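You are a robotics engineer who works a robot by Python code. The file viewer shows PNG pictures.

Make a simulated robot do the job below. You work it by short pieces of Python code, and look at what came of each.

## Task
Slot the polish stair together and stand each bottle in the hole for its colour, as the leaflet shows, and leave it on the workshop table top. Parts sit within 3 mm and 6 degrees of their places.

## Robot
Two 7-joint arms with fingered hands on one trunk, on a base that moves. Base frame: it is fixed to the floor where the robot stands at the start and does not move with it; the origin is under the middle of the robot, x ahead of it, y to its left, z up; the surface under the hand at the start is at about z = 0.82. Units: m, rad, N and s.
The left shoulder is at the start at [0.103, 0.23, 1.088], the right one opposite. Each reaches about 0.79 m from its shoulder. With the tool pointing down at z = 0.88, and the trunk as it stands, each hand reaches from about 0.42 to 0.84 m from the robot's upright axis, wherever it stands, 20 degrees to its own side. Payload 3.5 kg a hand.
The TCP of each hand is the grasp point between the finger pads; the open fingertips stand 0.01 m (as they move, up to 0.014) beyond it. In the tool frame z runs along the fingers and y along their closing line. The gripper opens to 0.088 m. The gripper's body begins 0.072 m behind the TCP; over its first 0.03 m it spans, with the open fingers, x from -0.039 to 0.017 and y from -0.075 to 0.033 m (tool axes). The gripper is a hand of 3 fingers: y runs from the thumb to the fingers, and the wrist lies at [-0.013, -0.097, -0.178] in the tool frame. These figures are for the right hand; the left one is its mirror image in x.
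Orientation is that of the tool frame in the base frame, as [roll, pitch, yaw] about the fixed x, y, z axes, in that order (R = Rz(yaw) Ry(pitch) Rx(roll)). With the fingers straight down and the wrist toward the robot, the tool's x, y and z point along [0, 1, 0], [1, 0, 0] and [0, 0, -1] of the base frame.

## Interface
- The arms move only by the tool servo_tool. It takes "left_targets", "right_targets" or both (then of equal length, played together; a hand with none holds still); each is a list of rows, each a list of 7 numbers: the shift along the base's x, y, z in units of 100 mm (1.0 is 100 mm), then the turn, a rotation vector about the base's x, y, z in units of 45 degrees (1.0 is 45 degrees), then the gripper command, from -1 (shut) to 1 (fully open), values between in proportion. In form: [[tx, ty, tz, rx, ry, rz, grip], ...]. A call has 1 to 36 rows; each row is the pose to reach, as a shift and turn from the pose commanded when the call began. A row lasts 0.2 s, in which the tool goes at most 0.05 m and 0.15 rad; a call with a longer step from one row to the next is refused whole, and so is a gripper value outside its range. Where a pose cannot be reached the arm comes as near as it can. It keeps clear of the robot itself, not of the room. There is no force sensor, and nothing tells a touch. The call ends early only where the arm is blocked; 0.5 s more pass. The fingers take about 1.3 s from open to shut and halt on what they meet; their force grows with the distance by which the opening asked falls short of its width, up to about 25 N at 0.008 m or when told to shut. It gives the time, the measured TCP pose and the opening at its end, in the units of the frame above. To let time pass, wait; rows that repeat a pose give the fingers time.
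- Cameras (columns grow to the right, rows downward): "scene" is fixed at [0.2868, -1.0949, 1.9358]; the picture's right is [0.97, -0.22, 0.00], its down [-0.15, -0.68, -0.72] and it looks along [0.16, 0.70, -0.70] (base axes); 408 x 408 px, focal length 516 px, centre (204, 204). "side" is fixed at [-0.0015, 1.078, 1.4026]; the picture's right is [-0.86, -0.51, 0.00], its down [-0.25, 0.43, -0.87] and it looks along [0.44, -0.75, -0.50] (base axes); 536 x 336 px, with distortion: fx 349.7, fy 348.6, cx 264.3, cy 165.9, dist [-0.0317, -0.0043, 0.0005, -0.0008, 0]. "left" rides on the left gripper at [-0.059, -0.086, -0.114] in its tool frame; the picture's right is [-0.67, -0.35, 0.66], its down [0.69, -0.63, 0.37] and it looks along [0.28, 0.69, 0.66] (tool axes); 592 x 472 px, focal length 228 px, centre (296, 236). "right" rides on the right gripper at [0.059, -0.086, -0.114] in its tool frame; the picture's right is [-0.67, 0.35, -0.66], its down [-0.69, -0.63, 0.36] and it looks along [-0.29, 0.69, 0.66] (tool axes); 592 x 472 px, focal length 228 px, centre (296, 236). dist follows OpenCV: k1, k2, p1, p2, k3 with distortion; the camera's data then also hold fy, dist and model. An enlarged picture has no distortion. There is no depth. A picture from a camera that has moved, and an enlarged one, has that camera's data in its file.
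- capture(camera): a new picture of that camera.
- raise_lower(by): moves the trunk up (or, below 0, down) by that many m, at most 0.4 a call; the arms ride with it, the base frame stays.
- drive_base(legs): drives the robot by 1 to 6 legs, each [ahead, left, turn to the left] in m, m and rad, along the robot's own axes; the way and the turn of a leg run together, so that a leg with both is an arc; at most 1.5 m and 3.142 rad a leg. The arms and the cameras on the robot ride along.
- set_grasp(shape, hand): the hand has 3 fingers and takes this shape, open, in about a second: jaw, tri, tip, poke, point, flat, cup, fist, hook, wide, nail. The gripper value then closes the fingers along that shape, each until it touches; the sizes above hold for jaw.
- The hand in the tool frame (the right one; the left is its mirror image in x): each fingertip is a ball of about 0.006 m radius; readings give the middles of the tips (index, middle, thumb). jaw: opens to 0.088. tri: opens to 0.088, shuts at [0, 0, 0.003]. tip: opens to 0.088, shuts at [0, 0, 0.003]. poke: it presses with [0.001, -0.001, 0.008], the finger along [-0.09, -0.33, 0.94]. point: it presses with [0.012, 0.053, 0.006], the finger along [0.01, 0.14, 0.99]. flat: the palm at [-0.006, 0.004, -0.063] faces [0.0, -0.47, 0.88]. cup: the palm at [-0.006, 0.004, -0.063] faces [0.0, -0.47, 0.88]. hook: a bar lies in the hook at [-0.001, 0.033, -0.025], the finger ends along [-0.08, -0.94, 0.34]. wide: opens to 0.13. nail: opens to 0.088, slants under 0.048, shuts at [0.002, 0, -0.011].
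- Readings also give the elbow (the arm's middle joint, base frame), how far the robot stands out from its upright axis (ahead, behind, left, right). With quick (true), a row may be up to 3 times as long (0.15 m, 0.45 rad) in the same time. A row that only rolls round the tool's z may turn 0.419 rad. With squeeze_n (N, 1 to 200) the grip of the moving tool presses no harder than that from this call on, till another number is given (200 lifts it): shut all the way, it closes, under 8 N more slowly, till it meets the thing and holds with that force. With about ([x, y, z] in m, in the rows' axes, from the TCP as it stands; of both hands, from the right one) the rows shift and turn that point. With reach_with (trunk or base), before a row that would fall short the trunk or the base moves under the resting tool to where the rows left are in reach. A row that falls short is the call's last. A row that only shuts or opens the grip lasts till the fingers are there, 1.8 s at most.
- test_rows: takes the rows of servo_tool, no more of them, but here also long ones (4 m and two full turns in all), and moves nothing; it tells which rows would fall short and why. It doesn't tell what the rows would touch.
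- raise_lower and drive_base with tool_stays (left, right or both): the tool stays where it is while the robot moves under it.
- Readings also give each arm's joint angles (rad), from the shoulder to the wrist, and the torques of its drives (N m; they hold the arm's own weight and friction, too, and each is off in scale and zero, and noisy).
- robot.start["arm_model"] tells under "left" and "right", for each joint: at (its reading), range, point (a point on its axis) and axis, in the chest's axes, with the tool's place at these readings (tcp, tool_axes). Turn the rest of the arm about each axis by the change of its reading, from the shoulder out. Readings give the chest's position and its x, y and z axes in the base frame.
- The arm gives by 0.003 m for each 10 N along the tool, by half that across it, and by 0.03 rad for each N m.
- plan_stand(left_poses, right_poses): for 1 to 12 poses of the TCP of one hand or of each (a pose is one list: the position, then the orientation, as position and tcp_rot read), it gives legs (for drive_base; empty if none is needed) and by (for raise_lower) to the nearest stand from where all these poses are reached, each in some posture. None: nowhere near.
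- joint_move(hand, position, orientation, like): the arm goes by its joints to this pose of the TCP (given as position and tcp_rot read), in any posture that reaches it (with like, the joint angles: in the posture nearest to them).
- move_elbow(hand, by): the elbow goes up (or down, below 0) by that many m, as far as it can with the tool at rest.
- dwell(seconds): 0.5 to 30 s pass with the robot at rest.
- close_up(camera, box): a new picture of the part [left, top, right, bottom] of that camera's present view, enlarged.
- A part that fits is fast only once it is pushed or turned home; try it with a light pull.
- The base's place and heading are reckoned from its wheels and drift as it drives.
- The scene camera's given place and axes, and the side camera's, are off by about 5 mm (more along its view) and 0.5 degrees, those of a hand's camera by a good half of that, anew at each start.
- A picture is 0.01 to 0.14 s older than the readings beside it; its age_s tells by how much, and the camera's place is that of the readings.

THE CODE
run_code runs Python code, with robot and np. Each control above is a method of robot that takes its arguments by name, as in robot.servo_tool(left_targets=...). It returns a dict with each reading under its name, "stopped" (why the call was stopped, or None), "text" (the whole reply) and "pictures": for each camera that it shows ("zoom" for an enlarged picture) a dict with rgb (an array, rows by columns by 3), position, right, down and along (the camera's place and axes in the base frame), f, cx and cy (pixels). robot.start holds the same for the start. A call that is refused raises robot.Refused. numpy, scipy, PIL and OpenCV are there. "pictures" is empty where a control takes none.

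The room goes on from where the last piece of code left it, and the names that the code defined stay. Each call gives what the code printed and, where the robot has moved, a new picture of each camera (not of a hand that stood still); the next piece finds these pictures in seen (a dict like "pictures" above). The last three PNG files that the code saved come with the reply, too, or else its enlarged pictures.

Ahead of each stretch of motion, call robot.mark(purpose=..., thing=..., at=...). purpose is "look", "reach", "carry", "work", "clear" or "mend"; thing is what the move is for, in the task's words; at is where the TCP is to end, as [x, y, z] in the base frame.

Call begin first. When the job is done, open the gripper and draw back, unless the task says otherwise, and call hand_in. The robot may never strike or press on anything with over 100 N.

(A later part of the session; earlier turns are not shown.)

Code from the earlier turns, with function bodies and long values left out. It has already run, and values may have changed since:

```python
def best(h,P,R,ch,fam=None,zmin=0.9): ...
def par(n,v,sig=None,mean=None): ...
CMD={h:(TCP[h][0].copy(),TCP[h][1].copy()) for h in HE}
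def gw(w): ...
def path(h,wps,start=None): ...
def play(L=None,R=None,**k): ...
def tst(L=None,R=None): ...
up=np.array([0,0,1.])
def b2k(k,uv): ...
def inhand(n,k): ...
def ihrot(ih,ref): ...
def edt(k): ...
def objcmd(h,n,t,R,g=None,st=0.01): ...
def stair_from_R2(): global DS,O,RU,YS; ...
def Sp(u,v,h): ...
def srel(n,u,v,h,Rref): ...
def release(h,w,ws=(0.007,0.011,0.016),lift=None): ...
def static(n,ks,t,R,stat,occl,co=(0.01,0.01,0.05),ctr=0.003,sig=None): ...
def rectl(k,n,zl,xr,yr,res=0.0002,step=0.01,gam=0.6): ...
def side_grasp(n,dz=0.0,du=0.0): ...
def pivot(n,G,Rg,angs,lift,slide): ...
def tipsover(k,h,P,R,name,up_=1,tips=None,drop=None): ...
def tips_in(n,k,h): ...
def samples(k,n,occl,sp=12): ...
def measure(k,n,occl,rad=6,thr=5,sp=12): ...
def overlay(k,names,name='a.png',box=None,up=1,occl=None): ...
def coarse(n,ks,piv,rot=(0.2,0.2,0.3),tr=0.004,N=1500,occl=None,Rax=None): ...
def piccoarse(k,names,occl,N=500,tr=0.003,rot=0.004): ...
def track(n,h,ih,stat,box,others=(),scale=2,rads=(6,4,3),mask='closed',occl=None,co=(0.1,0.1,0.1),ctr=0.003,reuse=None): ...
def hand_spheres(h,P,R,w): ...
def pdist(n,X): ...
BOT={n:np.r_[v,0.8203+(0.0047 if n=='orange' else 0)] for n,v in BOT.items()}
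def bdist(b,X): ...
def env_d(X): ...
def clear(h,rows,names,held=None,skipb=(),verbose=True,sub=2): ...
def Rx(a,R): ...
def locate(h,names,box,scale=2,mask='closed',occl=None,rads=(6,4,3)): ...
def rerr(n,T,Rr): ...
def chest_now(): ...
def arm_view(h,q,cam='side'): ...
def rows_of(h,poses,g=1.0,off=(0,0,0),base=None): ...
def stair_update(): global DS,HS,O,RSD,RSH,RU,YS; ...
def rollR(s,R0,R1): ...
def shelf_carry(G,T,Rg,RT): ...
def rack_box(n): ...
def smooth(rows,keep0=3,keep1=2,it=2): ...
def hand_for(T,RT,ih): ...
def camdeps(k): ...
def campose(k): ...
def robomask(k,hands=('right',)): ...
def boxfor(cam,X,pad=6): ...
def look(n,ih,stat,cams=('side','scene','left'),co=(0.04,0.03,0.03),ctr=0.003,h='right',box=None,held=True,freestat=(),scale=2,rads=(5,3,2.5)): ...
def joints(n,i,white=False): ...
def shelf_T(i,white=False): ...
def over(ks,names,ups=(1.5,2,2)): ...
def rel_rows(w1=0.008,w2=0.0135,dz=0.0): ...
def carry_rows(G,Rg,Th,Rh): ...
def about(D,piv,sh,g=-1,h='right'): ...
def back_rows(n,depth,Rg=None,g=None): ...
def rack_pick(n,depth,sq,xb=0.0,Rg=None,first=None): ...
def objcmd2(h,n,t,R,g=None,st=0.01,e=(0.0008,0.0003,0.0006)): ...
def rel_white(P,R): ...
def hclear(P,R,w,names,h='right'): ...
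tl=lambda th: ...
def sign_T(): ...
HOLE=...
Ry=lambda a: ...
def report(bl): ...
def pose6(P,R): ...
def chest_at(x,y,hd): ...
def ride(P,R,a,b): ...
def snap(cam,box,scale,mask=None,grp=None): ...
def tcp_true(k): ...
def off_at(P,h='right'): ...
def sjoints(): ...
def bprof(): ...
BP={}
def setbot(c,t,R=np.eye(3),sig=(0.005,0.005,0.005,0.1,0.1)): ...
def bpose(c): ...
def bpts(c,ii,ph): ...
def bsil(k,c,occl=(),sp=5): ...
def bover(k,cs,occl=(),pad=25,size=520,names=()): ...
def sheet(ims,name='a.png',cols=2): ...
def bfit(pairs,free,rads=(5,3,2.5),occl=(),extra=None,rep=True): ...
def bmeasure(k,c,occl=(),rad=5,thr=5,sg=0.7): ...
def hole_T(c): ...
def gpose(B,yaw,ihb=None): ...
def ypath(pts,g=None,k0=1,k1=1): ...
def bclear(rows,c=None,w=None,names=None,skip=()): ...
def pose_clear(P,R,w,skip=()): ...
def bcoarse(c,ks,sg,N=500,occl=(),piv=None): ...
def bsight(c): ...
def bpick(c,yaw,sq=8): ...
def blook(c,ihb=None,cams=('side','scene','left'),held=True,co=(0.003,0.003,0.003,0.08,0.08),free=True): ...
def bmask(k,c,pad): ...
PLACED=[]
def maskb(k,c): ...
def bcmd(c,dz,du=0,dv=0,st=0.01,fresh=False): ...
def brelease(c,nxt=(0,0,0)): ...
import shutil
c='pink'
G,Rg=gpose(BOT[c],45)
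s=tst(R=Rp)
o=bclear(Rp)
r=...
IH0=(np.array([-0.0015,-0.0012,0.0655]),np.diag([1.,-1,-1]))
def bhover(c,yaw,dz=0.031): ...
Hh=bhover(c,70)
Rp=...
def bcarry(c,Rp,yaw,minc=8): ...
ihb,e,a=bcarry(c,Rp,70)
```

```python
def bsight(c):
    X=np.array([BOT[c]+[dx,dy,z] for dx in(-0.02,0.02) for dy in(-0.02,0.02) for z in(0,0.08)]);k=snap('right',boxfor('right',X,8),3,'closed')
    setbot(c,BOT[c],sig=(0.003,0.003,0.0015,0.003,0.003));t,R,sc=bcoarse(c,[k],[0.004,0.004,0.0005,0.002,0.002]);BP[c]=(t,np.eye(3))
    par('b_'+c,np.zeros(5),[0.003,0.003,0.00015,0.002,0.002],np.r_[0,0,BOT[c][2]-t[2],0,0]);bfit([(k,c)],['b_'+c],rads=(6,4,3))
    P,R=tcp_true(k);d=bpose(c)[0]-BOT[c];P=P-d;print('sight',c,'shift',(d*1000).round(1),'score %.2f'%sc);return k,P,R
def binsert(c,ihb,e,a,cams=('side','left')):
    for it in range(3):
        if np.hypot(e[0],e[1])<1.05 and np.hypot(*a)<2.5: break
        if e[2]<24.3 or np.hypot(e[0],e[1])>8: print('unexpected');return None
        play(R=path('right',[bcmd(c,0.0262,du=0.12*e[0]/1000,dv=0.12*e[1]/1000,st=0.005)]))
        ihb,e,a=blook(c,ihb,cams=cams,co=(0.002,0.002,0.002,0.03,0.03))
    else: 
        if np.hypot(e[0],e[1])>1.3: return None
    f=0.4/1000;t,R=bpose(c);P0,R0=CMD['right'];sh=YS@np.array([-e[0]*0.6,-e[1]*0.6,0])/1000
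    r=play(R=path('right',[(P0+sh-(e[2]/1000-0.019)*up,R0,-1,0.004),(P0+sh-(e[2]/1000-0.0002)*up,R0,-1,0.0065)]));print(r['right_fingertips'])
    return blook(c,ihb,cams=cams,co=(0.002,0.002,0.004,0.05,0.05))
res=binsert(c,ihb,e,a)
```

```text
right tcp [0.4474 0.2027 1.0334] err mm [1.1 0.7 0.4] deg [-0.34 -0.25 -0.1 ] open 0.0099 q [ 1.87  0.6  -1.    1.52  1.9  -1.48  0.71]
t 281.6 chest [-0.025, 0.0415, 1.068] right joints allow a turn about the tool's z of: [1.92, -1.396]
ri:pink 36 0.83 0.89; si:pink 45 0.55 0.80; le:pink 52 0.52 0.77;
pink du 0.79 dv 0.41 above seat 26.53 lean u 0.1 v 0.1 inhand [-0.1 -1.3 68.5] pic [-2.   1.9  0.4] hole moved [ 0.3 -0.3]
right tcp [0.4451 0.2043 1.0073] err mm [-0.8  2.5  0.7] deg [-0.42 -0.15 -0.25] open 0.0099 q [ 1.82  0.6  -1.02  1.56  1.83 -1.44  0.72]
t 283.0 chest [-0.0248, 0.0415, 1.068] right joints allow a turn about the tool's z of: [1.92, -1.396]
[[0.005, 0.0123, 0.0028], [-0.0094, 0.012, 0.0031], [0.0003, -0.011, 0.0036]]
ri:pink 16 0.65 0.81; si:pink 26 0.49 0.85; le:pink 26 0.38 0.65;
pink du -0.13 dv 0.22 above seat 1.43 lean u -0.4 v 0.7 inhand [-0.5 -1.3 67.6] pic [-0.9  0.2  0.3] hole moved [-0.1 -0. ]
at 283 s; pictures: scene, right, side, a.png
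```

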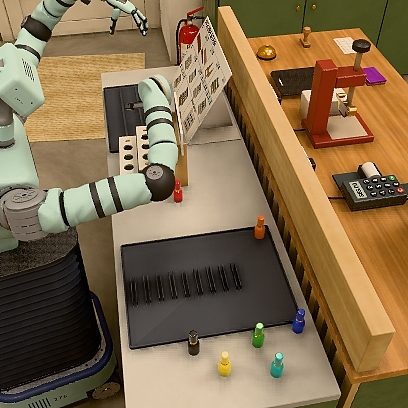

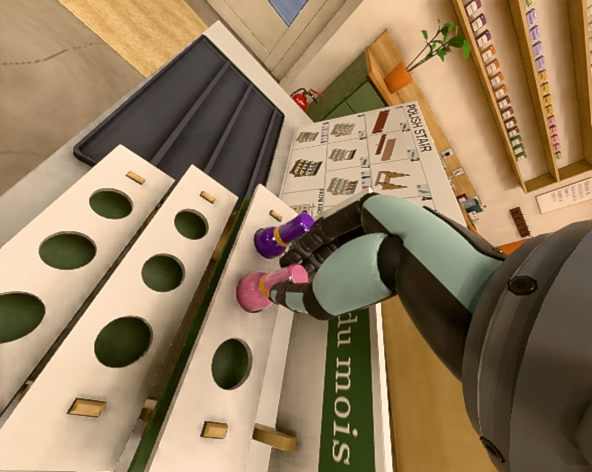

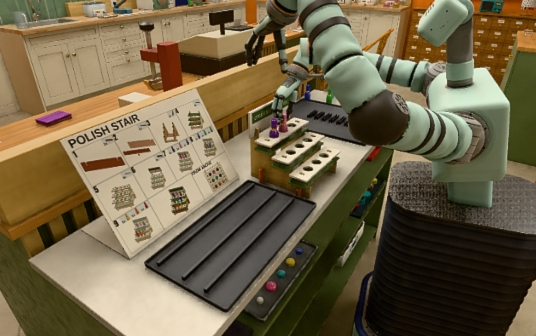

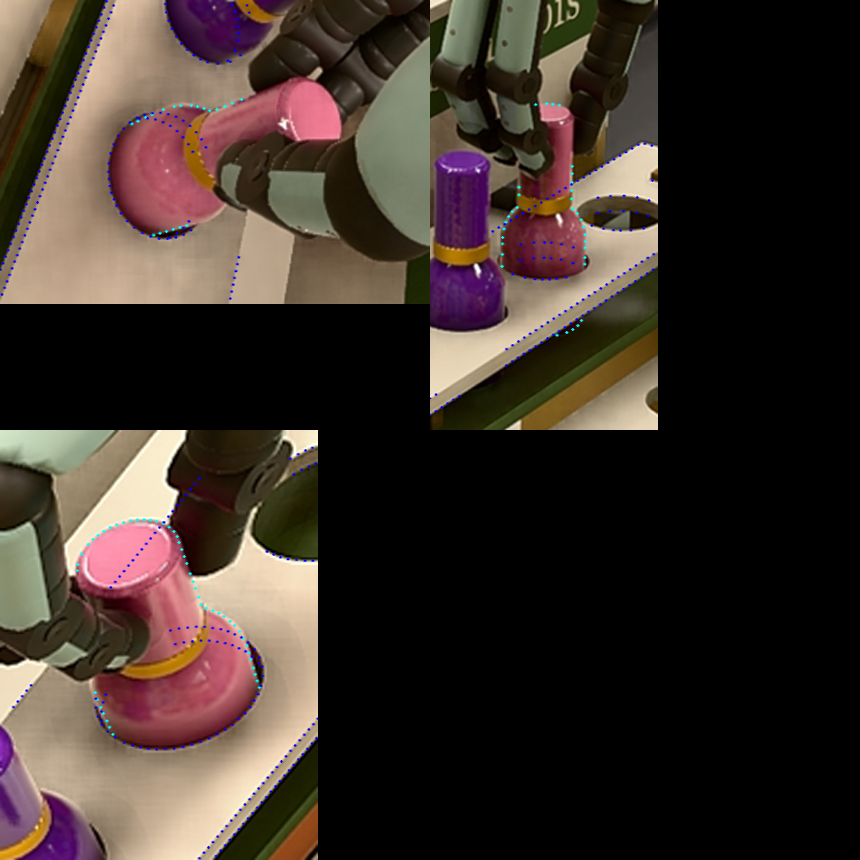

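```python
e,a=brelease('pink')
c='black';ch=chest_now()
for yaw in(-20,0,20,35,50): print(yaw,best('right',*gpose(BOT[c],yaw),ch,-1).round(2))
def reach_rows(c,yaw,y0):
    G,Rg=gpose(BOT[c],yaw);P0=CMD['right'][0]-off_at(CMD['right'][0])[0];z0=P0[2]
    m=lambda s:y0+(yaw-y0)*s
    mid=0.5*(P0+G);pts=[([P0[0]-0.012,P0[1]-0.04,z0+0.012],m(0.03),0.035),([min(P0[0]-0.01,0.43),0.03,z0+0.012],m(0.2),0.048),([0.4*0.43+0.6*G[0],0.6*G[1],0.5*(z0+1.0)],m(0.7),0.048),(G+[-0.05*(G[0]-0.43),-0.06*G[1],0.075],m(0.98),0.048),(G+0.045*up,yaw,0.03),(G+0.028*up,yaw,0.012)]
    return G,ypath(pts,gw(0.032),1,2)
for yaw in(0,35):
    G,Rp=reach_rows(c,yaw,70);s=tst(R=Rp);print(yaw,len(Rp),s);o=bclear(Rp)
```

```text
right tcp [0.4453 0.2024 1.0365] err mm [-0.5  0.6 -0.1] deg [-0.44 -0.2  -0.17] open 0.0289 q [ 1.87  0.6  -1.    1.52  1.9  -1.49  0.72]
t 284.8 chest [-0.0254, 0.0415, 1.068] right joints allow a turn about the tool's z of: [1.92, -1.396]
ri:pink 29 0.57 0.93; si:pink 46 0.53 0.85; le:pink 31 0.41 0.74;
pink du -0.80 dv 0.41 above seat 0.20 lean u -0.0 v 0.3 inhand [-0.2 -1.  98.5] pic [-2.3  1.7  0.9] hole moved [ 0.2 -0.2]
-20 [ 1.28  2.3  -1.55  2.06  1.45 -0.62  1.09  0.05 -0.45  1.2   0.27]
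0 [ 1.22  2.3  -1.55  1.96  2.05 -0.44  0.12  0.05 -0.45  1.2   0.27]
20 [ 1.46  2.26 -1.74  1.82  2.56 -0.66 -0.59  0.05 -0.46  1.18  0.3 ]
35 [ 2.    2.27 -2.1   1.68  2.56 -1.   -0.71  0.05 -0.47  1.14  0.3 ]
50 [ 0.08  2.26 -0.8   1.54 -2.57 -1.08 -1.62  0.15 -0.42  1.23  0.29]
0 20 every row is in reach
clear [(11.1, 'black', 'hand', 'r20', 's24'), (15.9, 'pink', 'hand', 'r1', 's0'), (19.0, 'SG', 'hand', 'r1', 's15')]
35 20 every row is in reach
clear [(11.1, 'black', 'hand', 'r20', 's24'), (15.9, 'pink', 'hand', 'r1', 's0'), (19.1, 'SG', 'hand', 'r1', 's15')]
at 285 s; pictures: scene, right, side, a.png
```

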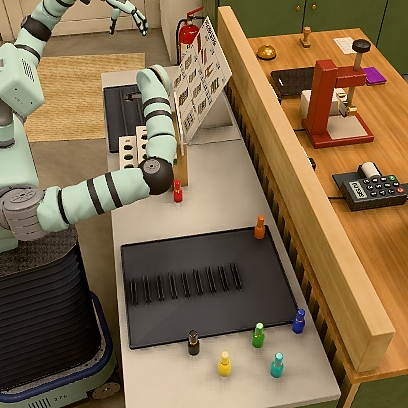

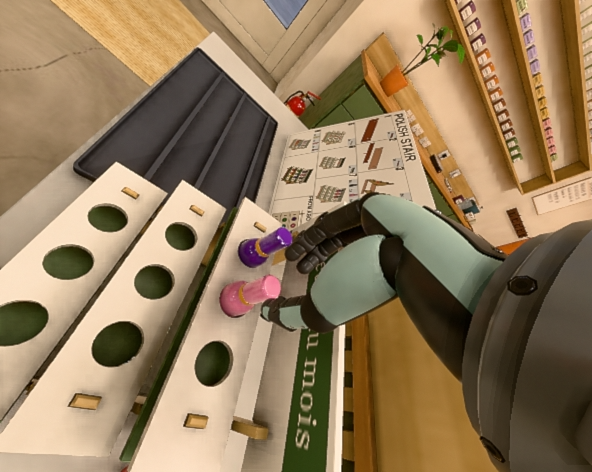

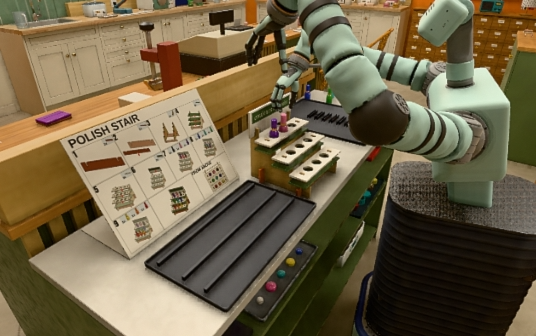

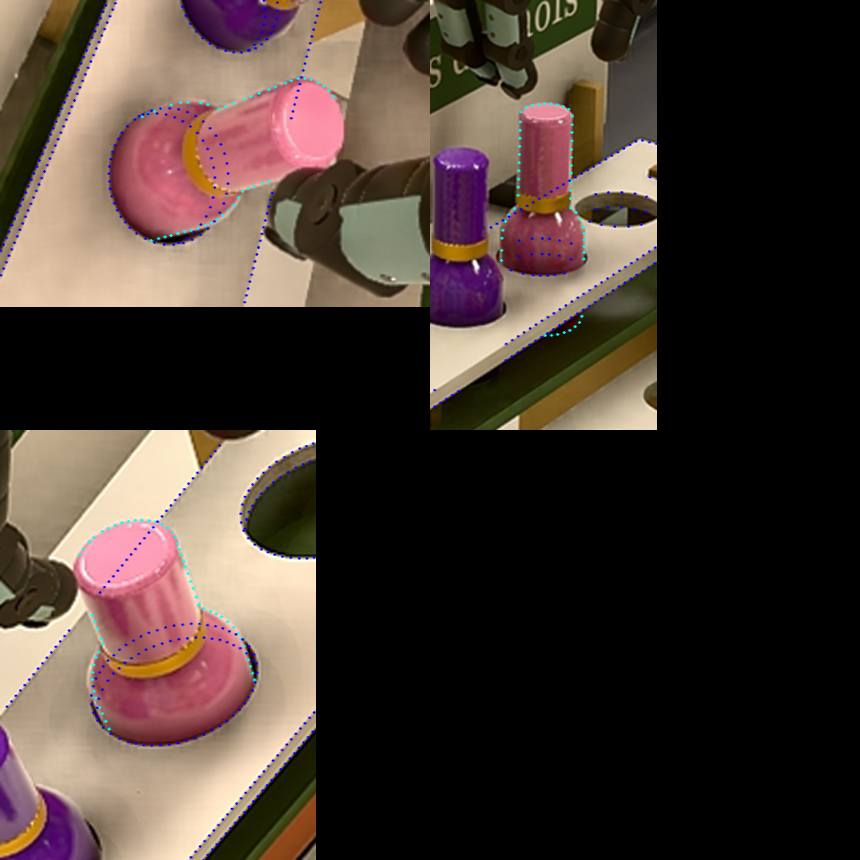

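```python
def breach(c,yaw,y0,Rp=None,minc=6):
    G,R_=reach_rows(c,yaw,y0);Rp=Rp or R_;s=tst(R=Rp);print(len(Rp),s);o=bclear(Rp)
    if 'every row' in s and o[0][0]>minc and len(Rp)<=36:
        robot.mark(purpose='reach',thing=c+' bottle',at=[float(x) for x in G])
        play(R=Rp);return bpick(c,yaw)
r=breach('black',-20,70)
```

```text
20 every row is in reach
clear [(11.1, 'black', 'hand', 'r20', 's24'), (15.9, 'pink', 'hand', 'r1', 's0'), (19.0, 'SG', 'hand', 'r1', 's15')]
right tcp [ 0.3973 -0.464   0.9121] err mm [-1.1 -0.2 -1.8] deg [-0.41  0.57 -0.04] open 0.029 q [ 1.35  2.35 -1.51  2.08  1.58 -0.74  1.02]
t 289.8 chest [-0.0259, 0.039, 1.0664] right joints allow a turn about the tool's z of: [1.396, -1.571]
ri:black 65 0.53 0.75;
sight black shift [ 0.4  1.5 -0. ] score 0.31
pre [-1.7 -1.7 24.8]
right tcp [ 0.3999 -0.4619  0.8853] err mm [ 1.6  0.5 -1.4] deg [-0.23  0.45 -0.02] open 0.029 q [ 1.32  2.31 -1.57  2.09  1.44 -0.67  1.12]
t 290.9 chest [-0.0258, 0.039, 1.0664] right joints allow a turn about the tool's z of: [1.396, 0.0]
ri:black 49 0.53 0.71;
sight black shift [2.7 1.9 0. ] score 0.24
at (tool axes) [-0.5 -1.2  2.1]
right tcp [ 0.3997 -0.462   0.8854] err mm [ 1.3  0.4 -1.3] deg [-0.22  0.44 -0.04] open 0.0106 q [ 1.32  2.31 -1.57  2.09  1.44 -0.67  1.12]
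t 292.4 chest [-0.0259, 0.039, 1.0664] right joints allow a turn about the tool's z of: [1.396, 0.0]
[[0.0055, 0.0126, 0.0039], [-0.0092, 0.0122, 0.0038], [-0.0002, -0.0124, 0.0029]]
at 292 s; pictures: scene, right, side, a.png
```

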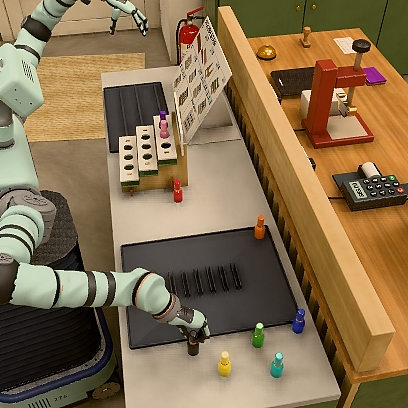

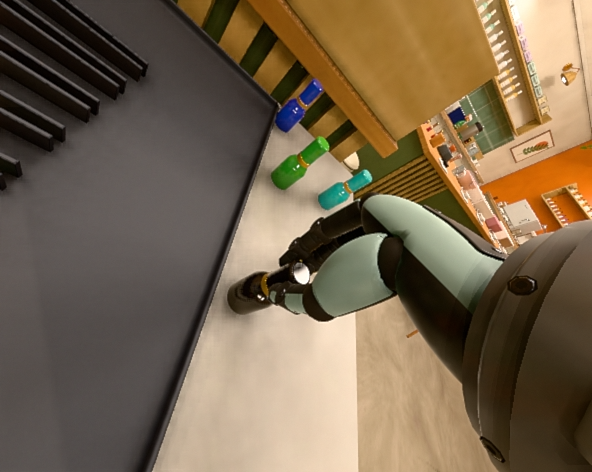

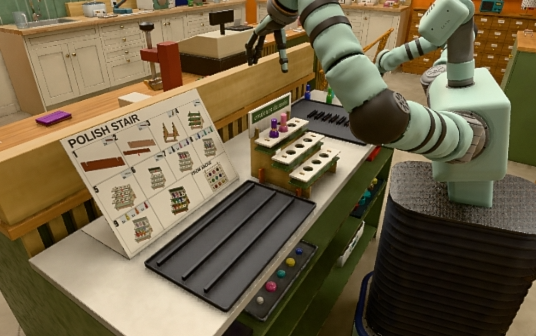

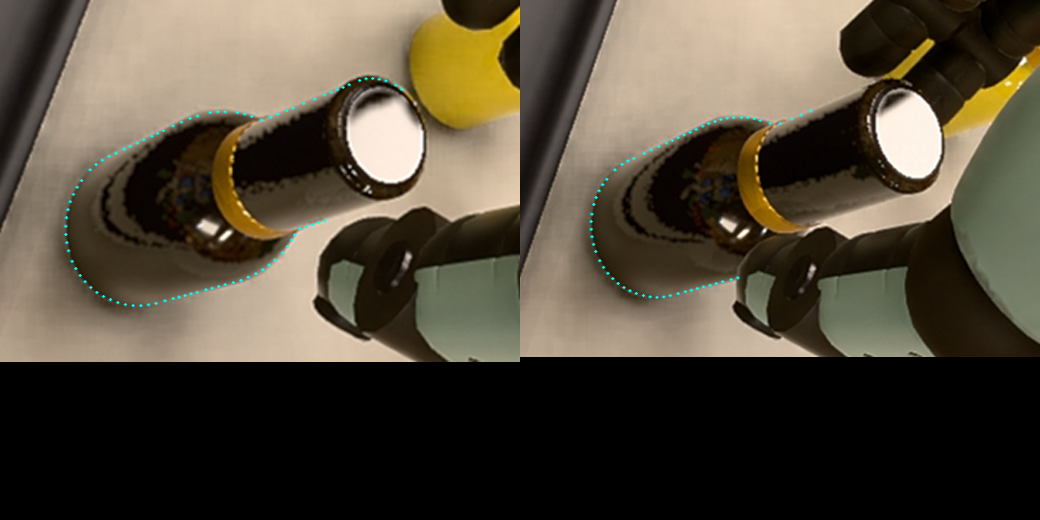

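```python
IH0=(np.array([-0.0012,-0.0015,0.0665]),np.diag([1.,-1,-1]))
def carry_b(c,y0,yaw):
    G,Rg=gpose(BOT[c],y0);Hh=bhover(c,yaw,0.0305);i,v=HOLE[c];m=lambda s:y0+(yaw-y0)*s;zt=max(Hh[2]+0.028,1.0);u=0.03+0.06*i
    E=Sp(min(u-0.006,0.135),-0.15,0);E[2]=zt+0.005
    pts=[(G+0.02*up,y0,0.012),(G+0.06*up+(E-G)*[0.04,0.04,0],m(0.03),0.03),(np.r_[(G+(E-G)*0.3)[:2],0.5*(zt+0.975)],m(0.3),0.048),(np.r_[(G+(E-G)*0.7)[:2],zt+0.005],m(0.75),0.048),(E,m(0.96),0.048),(Hh+0.02*up+YS@np.array([-0.002,-0.012,0]),yaw,0.035),(Hh+0.008*up,yaw,0.014),(Hh,yaw,0.008)]
    return ypath(pts,-1,2,2)
c='black';Rp=carry_b(c,-20,70)
ihb,e,a=bcarry(c,Rp,70)
```

```text
24 every row is in reach
clear [(5.6, 'table', 'load', 'r1', 's9'), (6.3, 'W3', 'load', 'r24', 's9'), (15.9, 'SG', 'hand', 'r24', 's17'), (16.9, 'SR', 'load', 'r24', 's10'), (23.0, 'pink', 'load', 'r24', 's0'), (25.1, 'pink', 'hand', 'r24', 's1'), (27.6, 'SG', 'load', 'r24', 's1')]
right tcp [0.4415 0.1558 1.032 ] err mm [-1.1  2.1 -2.1] deg [-0.06 -0.25 -0.23] open 0.0107 q [ 1.86  0.77 -1.03  1.66  1.99 -1.44  0.7 ]
t 298.3 chest [-0.0251, 0.039, 1.0667] right joints allow a turn about the tool's z of: [2.269, -1.222]
[[0.0046, 0.0123, 0.0027], [-0.009, 0.0113, 0.0033], [-0.0002, -0.0124, 0.0029]]
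ri:black 35 0.68 0.74; si:black 41 0.73 0.76; le:black 51 0.44 0.86;
black du -1.25 dv 0.47 above seat 29.77 lean u 0.4 v 0.5 inhand [-1.1 -1.7 64.8] pic [-1.4  0.6  1.2] hole moved [-0.5  0.6]
at 298 s; pictures: scene, right, side, a.png
```

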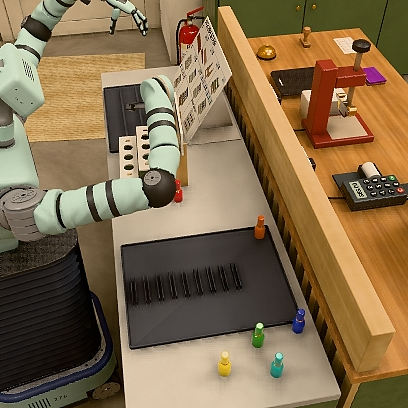

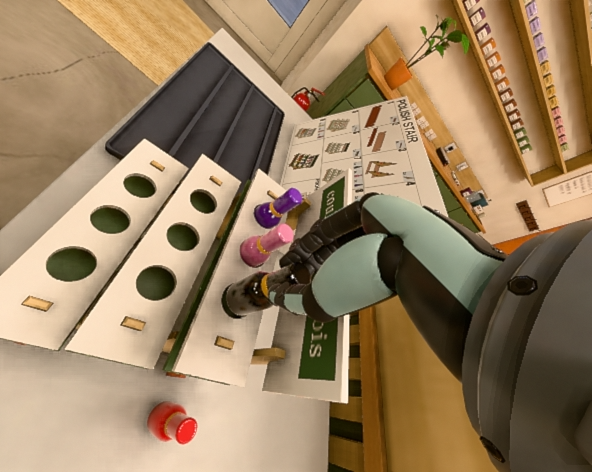

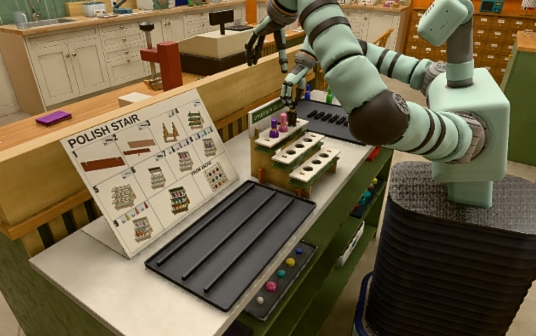

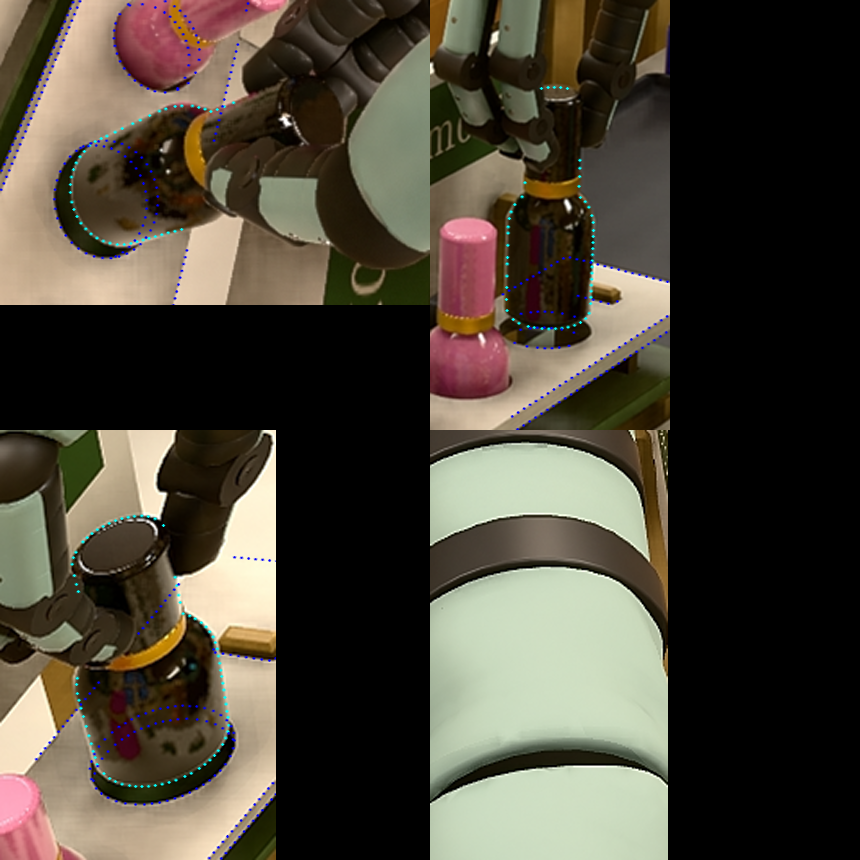

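```python
res=binsert(c,ihb,e,a)
```

```text
right tcp [0.441  0.1521 1.0297] err mm [-2.1 -0.5 -0.8] deg [-0.24 -0.3  -0.21] open 0.0107 q [ 1.84  0.78 -1.03  1.67  1.97 -1.43  0.7 ]
t 299.0 chest [-0.0251, 0.0389, 1.0667] right joints allow a turn about the tool's z of: [2.269, -1.222]
ri:black 32 0.41 0.91; si:black 41 0.53 0.88; le:black 53 0.42 0.91;
black du -0.06 dv -1.18 above seat 26.09 lean u 0.1 v 0.0 inhand [-1.  -1.6 64.8] pic [-0.4  1.7 -0.2] hole moved [ 0.1 -0.4]
right tcp [0.4435 0.1546 1.0286] err mm [ 0.2  1.  -2. ] deg [-0.33 -0.24 -0.3 ] open 0.0107 q [ 1.84  0.78 -1.03  1.67  1.97 -1.43  0.7 ]
t 299.7 chest [-0.0251, 0.0391, 1.0667] right joints allow a turn about the tool's z of: [2.269, -1.222]
ri:black 36 0.59 0.89; si:black 42 0.66 0.86; le:black 53 0.30 0.79;
black du -0.38 dv 0.41 above seat 25.57 lean u -0.1 v 0.9 inhand [-1.2 -2.  64.9] pic [-2.7  1.   0.4] hole moved [ 0.2 -0. ]
right tcp [0.4427 0.1535 1.0034] err mm [-0.7  0.2 -1.9] deg [-0.25 -0.34 -0.28] open 0.0107 q [ 1.79  0.78 -1.05  1.71  1.9  -1.39  0.7 ]
t 301.1 chest [-0.0251, 0.0391, 1.0667] right joints allow a turn about the tool's z of: [2.269, -1.396]
[[0.0046, 0.0123, 0.0027], [-0.009, 0.0113, 0.0033], [-0.0002, -0.0124, 0.0029]]
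ri:black 13 0.73 0.62; si:black 22 0.74 0.77; le:black 25 0.42 0.68;
black du -0.24 dv -0.42 above seat 0.85 lean u -0.3 v -0.5 inhand [-1.  -1.2 65.1] pic [-2.1  0.6  1.3] hole moved [-0.   0.1]
at 301 s; pictures: scene, right, side, a.png
```

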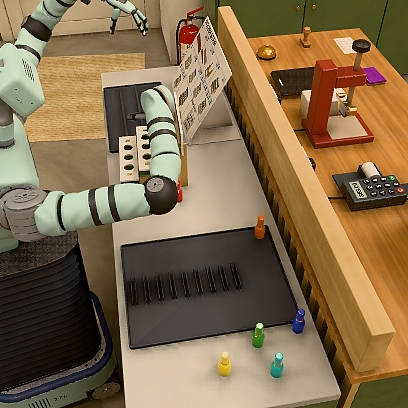

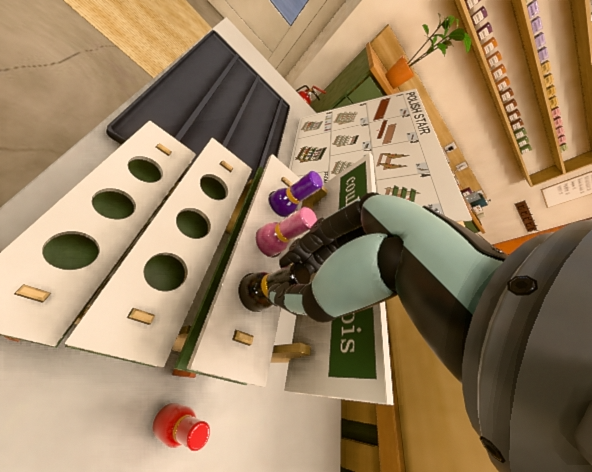

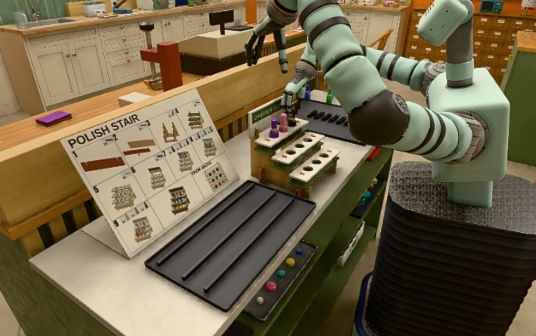

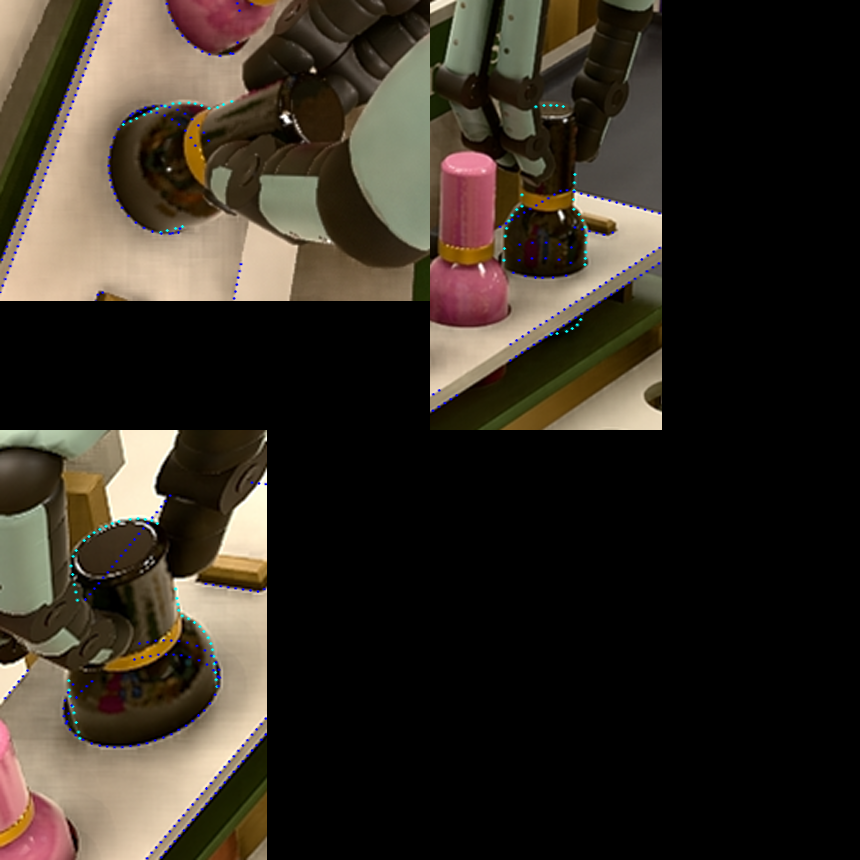

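```python
e,a=brelease('black');shutil.copy('a.png','b.png')
for yaw in(30,50,65,80): print(yaw,pose_clear(*gpose(hole_T('green'),yaw),0.028),pose_clear(*gpose(hole_T('blue'),yaw),0.028))
c='green'
if abs(e[2])<2: r=breach(c,5,70)
```

```text
right tcp [0.4426 0.1553 1.034 ] err mm [-0.8  2.  -1.2] deg [-0.27 -0.29 -0.23] open 0.0293 q [ 1.85  0.78 -1.03  1.66  1.98 -1.44  0.7 ]
t 303.2 chest [-0.0254, 0.0392, 1.0667] right joints allow a turn about the tool's z of: [2.269, -1.222]
ri:black 26 0.74 0.96; si:black 43 0.44 0.84; le:black 39 0.59 0.67;
black du -0.35 dv -0.76 above seat -0.05 lean u 0.2 v 0.1 inhand [-1.4 -3.5 95.2] pic [-2.2  0.7 -0.2] hole moved [ 0.  -0.1]
30 [(3.3, 'W3', 12), (5.6, 'purple', 18), (22.9, 'G3', 12)] [(3.5, 'W3', 13), (5.7, 'black', 18), (22.7, 'G3', 12)]
50 [(6.2, 'W3', 13), (14.6, 'purple', 18), (24.2, 'G3', 12)] [(6.3, 'W3', 13), (14.6, 'black', 18), (20.9, 'pink', 18)]
65 [(10.1, 'W3', 13), (23.6, 'purple', 17), (26.2, 'G3', 12)] [(10.3, 'W3', 13), (21.1, 'pink', 19), (23.6, 'black', 17)]
80 [(15.3, 'W3', 13), (29.2, 'G3', 12), (30.3, 'SL', 0)] [(15.5, 'W3', 13), (25.7, 'pink', 19), (29.0, 'G3', 12)]
19 every row is in reach
clear [(11.1, 'green', 'hand', 'r19', 's24'), (14.7, 'black', 'hand', 'r1', 's0'), (16.6, 'SG', 'hand', 'r1', 's15'), (28.4, 'pink', 'hand', 'r1', 's0')]
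right tcp [ 0.5532 -0.4771  0.9143] err mm [0.7 0.6 0.4] deg [-0.4   0.02  0.21] open 0.0297 q [ 1.1   1.84 -1.1   1.33  2.23 -0.87  0.05]
t 308.2 chest [-0.0256, 0.0397, 1.0674] right joints allow a turn about the tool's z of: [2.443, -0.873]
ri:green 67 0.84 0.64;
sight green shift [2.2 0.7 0.2] score 0.28
pre [-1.6 -0.2 26.8]
right tcp [ 0.5543 -0.4758  0.8869] err mm [ 0.1  1.3 -0. ] deg [-0.24  0.16  0.13] open 0.0297 q [ 1.05  1.81 -1.11  1.33  2.22 -0.8   0.02]
t 309.3 chest [-0.0256, 0.0396, 1.0674] right joints allow a turn about the tool's z of: [2.443, -0.873]
ri:green 53 0.65 0.79;
sight green shift [1.7 1.8 0. ] score 0.21
at (tool axes) [-0.  -0.1  0.4]
right tcp [ 0.5543 -0.4758  0.8872] err mm [0.  1.3 0.2] deg [-0.25  0.13  0.13] open 0.0081 q [ 1.05  1.81 -1.11  1.33  2.22 -0.8   0.02]
t 310.7 chest [-0.0257, 0.0397, 1.0674] right joints allow a turn about the tool's z of: [2.443, -0.873]
[[0.0045, 0.0126, 0.0038], [-0.0096, 0.0112, 0.0044], [-0.0001, -0.0125, 0.0031]]
at 311 s; pictures: scene, right, side, b.png, a.png
```

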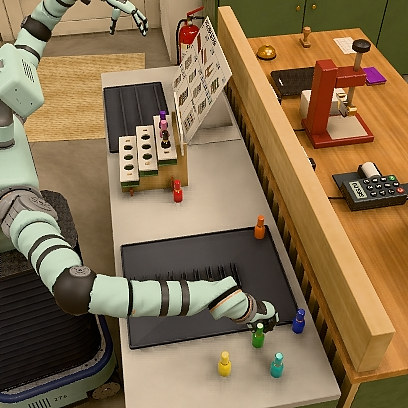

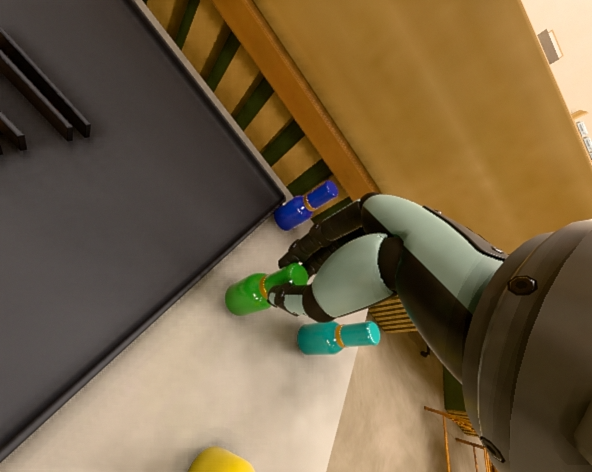

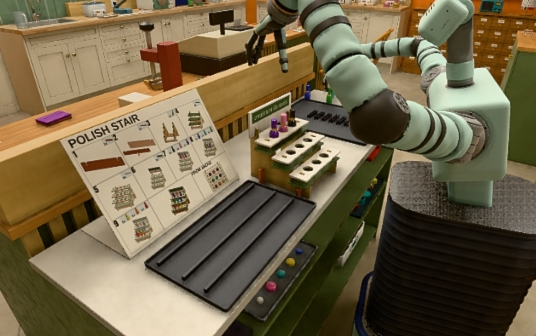

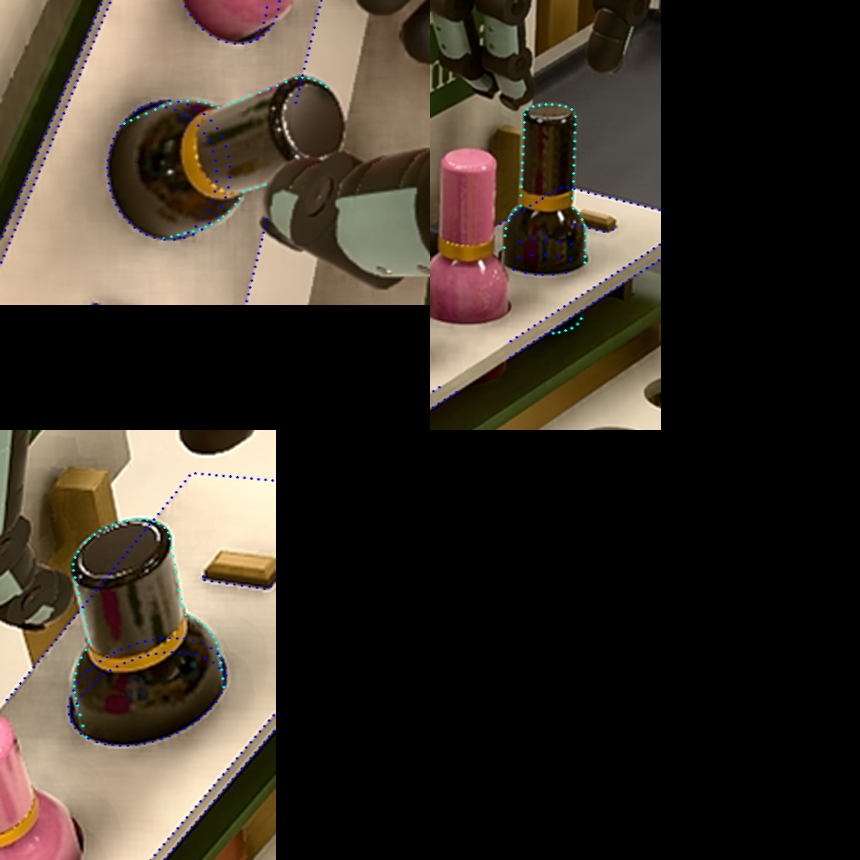

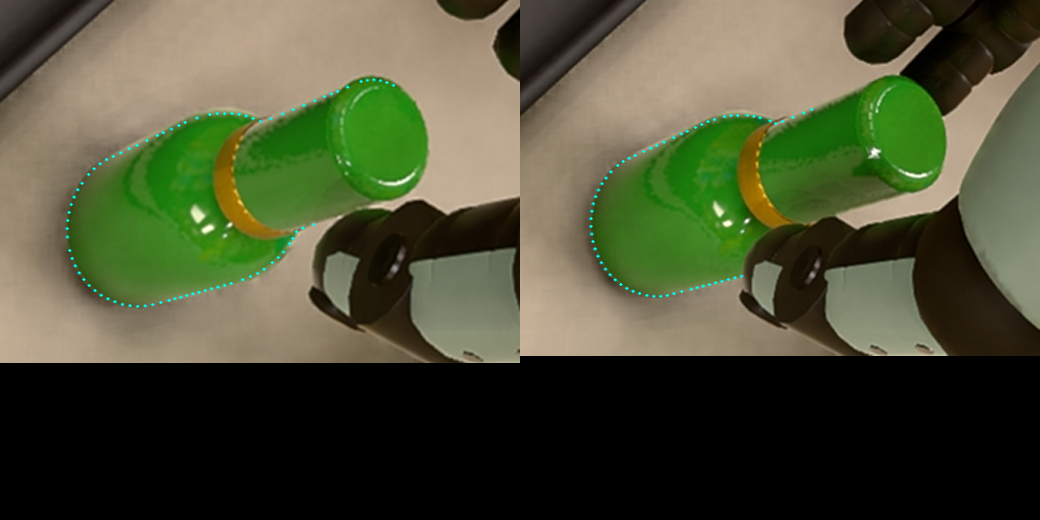

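```python
HB=np.array([0.0022,-0.0019,0])
def bhover(c,yaw,dz=0.031): return gpose(hole_T(c)+dz*up,yaw,IH0[0])[0]+HB
def bcarry(c,Rp,yaw,minc=8):
    s=tst(R=Rp);print(len(Rp),s);o=bclear(Rp,c,0.012)
    if 'every row' in s and len(Rp)<=36 and min(x[0] for x in o if x[1]!='table' and not(x[2]=='load' and x[1]=='W%d'%(HOLE[c][0]+1)))>minc:
        robot.mark(purpose='carry',thing=c+' bottle',at=[float(x) for x in gpose(hole_T(c),yaw)[0]])
        r=play(R=Rp);print(r['right_fingertips'])
        return blook(c,IH0,cams=('side','left'))
def binsert(c,ihb,e,a,cams=('side','left')):
    for it in range(3):
        if np.hypot(e[0],e[1])<1.3 and np.hypot(*a)<2.5: break
        if e[2]<24.3 or np.hypot(e[0],e[1])>8: print('unexpected');return None
        play(R=path('right',[bcmd(c,0.0265,du=0.25*e[0]/1000,dv=0.25*e[1]/1000,st=0.005)]))
        ihb,e,a=blook(c,ihb,cams=cams,co=(0.002,0.002,0.002,0.03,0.03))
    else:
        if np.hypot(e[0],e[1])>1.4: return None
    P0,R0=CMD['right'];sh=YS@np.array([-e[0]*0.55,-e[1]*0.55,0])/1000
    r=play(R=path('right',[(P0+sh-(e[2]/1000-0.019)*up,R0,-1,0.004),(P0+sh-(e[2]/1000+0.0002)*up,R0,-1,0.0066)]));print(r['right_fingertips'])
    return blook(c,ihb,cams=cams,co=(0.002,0.002,0.004,0.05,0.05))
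Rp=carry_b(c,5,70);ihb,e,a=bcarry(c,Rp,70)
```

```text
26 every row is in reach
clear [(5.7, 'table', 'load', 'r1', 's9'), (6.3, 'W2', 'load', 'r26', 's9'), (16.1, 'W3', 'load', 'r26', 's1'), (17.0, 'G3', 'load', 'r26', 's8'), (21.2, 'SL', 'load', 'r26', 's6'), (27.4, 'purple', 'hand', 'r26', 's18'), (29.6, 'SR', 'load', 'r20', 's10')]
right tcp [0.391  0.2587 0.9994] err mm [-1.2  1.2  1.3] deg [-0.17  0.03  0.  ] open 0.0073 q [ 1.95  0.49 -1.15  1.54  1.83 -1.35  0.87]
t 316.9 chest [-0.0223, 0.0408, 1.0636] right joints allow a turn about the tool's z of: [1.396, -1.396]
[[0.0046, 0.0103, 0.0043], [-0.0096, 0.0112, 0.0044], [-0.0003, -0.012, 0.0026]]
ri:green 35 0.47 0.86; si:green 46 0.75 0.74; le:green 38 0.41 0.74;
green du -0.33 dv -2.39 above seat 29.93 lean u 1.1 v 0.9 inhand [-2.2 -3.  67. ] pic [-1.7  0.8  0.1] hole moved [-0.   0.2]
at 317 s; pictures: scene, right, side, a.png
```

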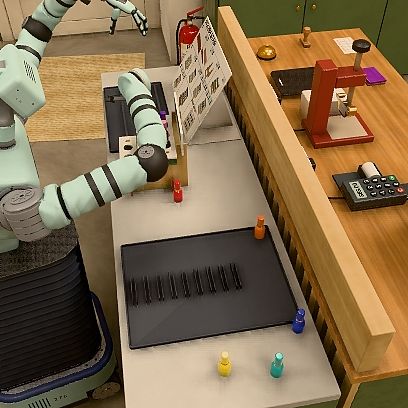

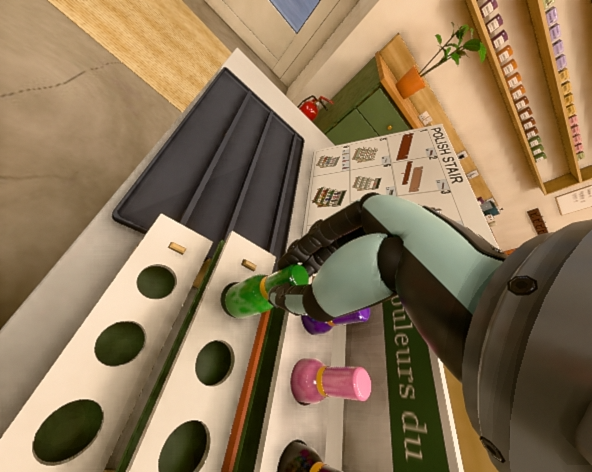

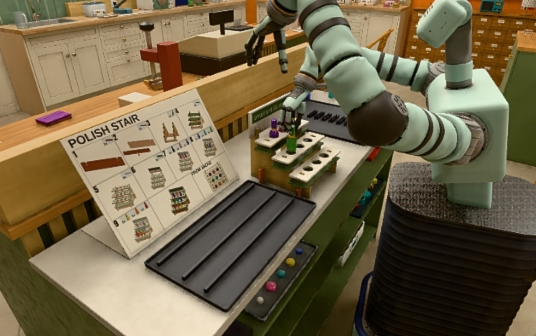

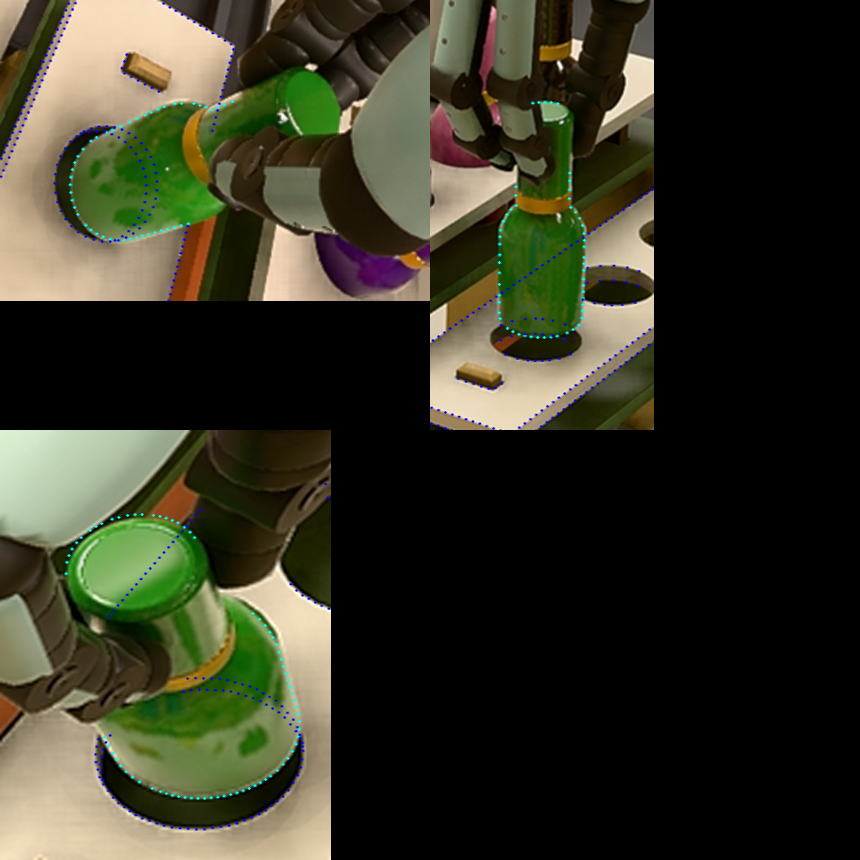

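```python
ihb,e,a=blook(c,IH0,cams=('side','left'),co=(0.002,0.002,0.002,0.03,0.03))
res=binsert(c,ihb,e,a)
```

```text
ri:green 37 0.57 0.68; si:green 46 0.72 0.76; le:green 37 0.46 0.76;
green du -0.21 dv -2.46 above seat 30.03 lean u 0.3 v 1.3 inhand [-2.3 -3.  67. ] pic [-1.7  0.7  0.2] hole moved [-0.   0.1]
right tcp [0.3932 0.258  0.9949] err mm [1.2 0.  0.3] deg [-0.3  -0.2  -0.01] open 0.0073 q [ 1.93  0.5  -1.15  1.57  1.79 -1.33  0.87]
t 317.6 chest [-0.0221, 0.0406, 1.0636] right joints allow a turn about the tool's z of: [1.396, -1.396]
ri:green 36 0.61 0.75; si:green 46 0.80 0.72; le:green 34 0.59 0.71;
green du 1.80 dv -1.60 above seat 25.58 lean u 0.7 v 0.0 inhand [-2.2 -3.2 66.6] pic [-2.3  0.9 -0.1] hole moved [ 0.1 -0.1]
right tcp [0.39   0.2602 0.9941] err mm [-0.   0.9 -1.3] deg [-0.37  0.02 -0.02] open 0.0073 q [ 1.94  0.49 -1.16  1.57  1.78 -1.33  0.88]
t 318.0 chest [-0.0224, 0.0409, 1.0636] right joints allow a turn about the tool's z of: [1.396, -1.396]
ri:green 37 0.95 0.73; si:green 37 0.89 0.65; le:green 35 0.60 0.83;
green du -0.47 dv 0.17 above seat 24.83 lean u -0.8 v 0.5 inhand [-2.7 -3.1 67.6] pic [-2.   0.7  1. ] hole moved [-0. -0.]
right tcp [0.391  0.2602 0.9696] err mm [ 0.7  1.  -0.9] deg [-0.51  0.09 -0.05] open 0.008 q [ 1.9   0.48 -1.18  1.59  1.72 -1.3   0.89]
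t 319.5 chest [-0.0223, 0.0408, 1.0636] right joints allow a turn about the tool's z of: [1.396, -1.571]
[[0.0054, 0.0114, 0.0034], [-0.0103, 0.0106, 0.0037], [0.001, -0.0122, 0.0024]]
ri:green 16 0.56 0.62; si:green 22 0.41 0.91; le:green 15 0.99 0.53;
green du 0.91 dv -1.09 above seat 0.15 lean u -2.7 v 2.2 inhand [-3.6 -4.4 67.4] pic [-2.3  0.8  0.5] hole moved [ 0.1 -0.2]
at 319 s; pictures: scene, right, side, a.png
```

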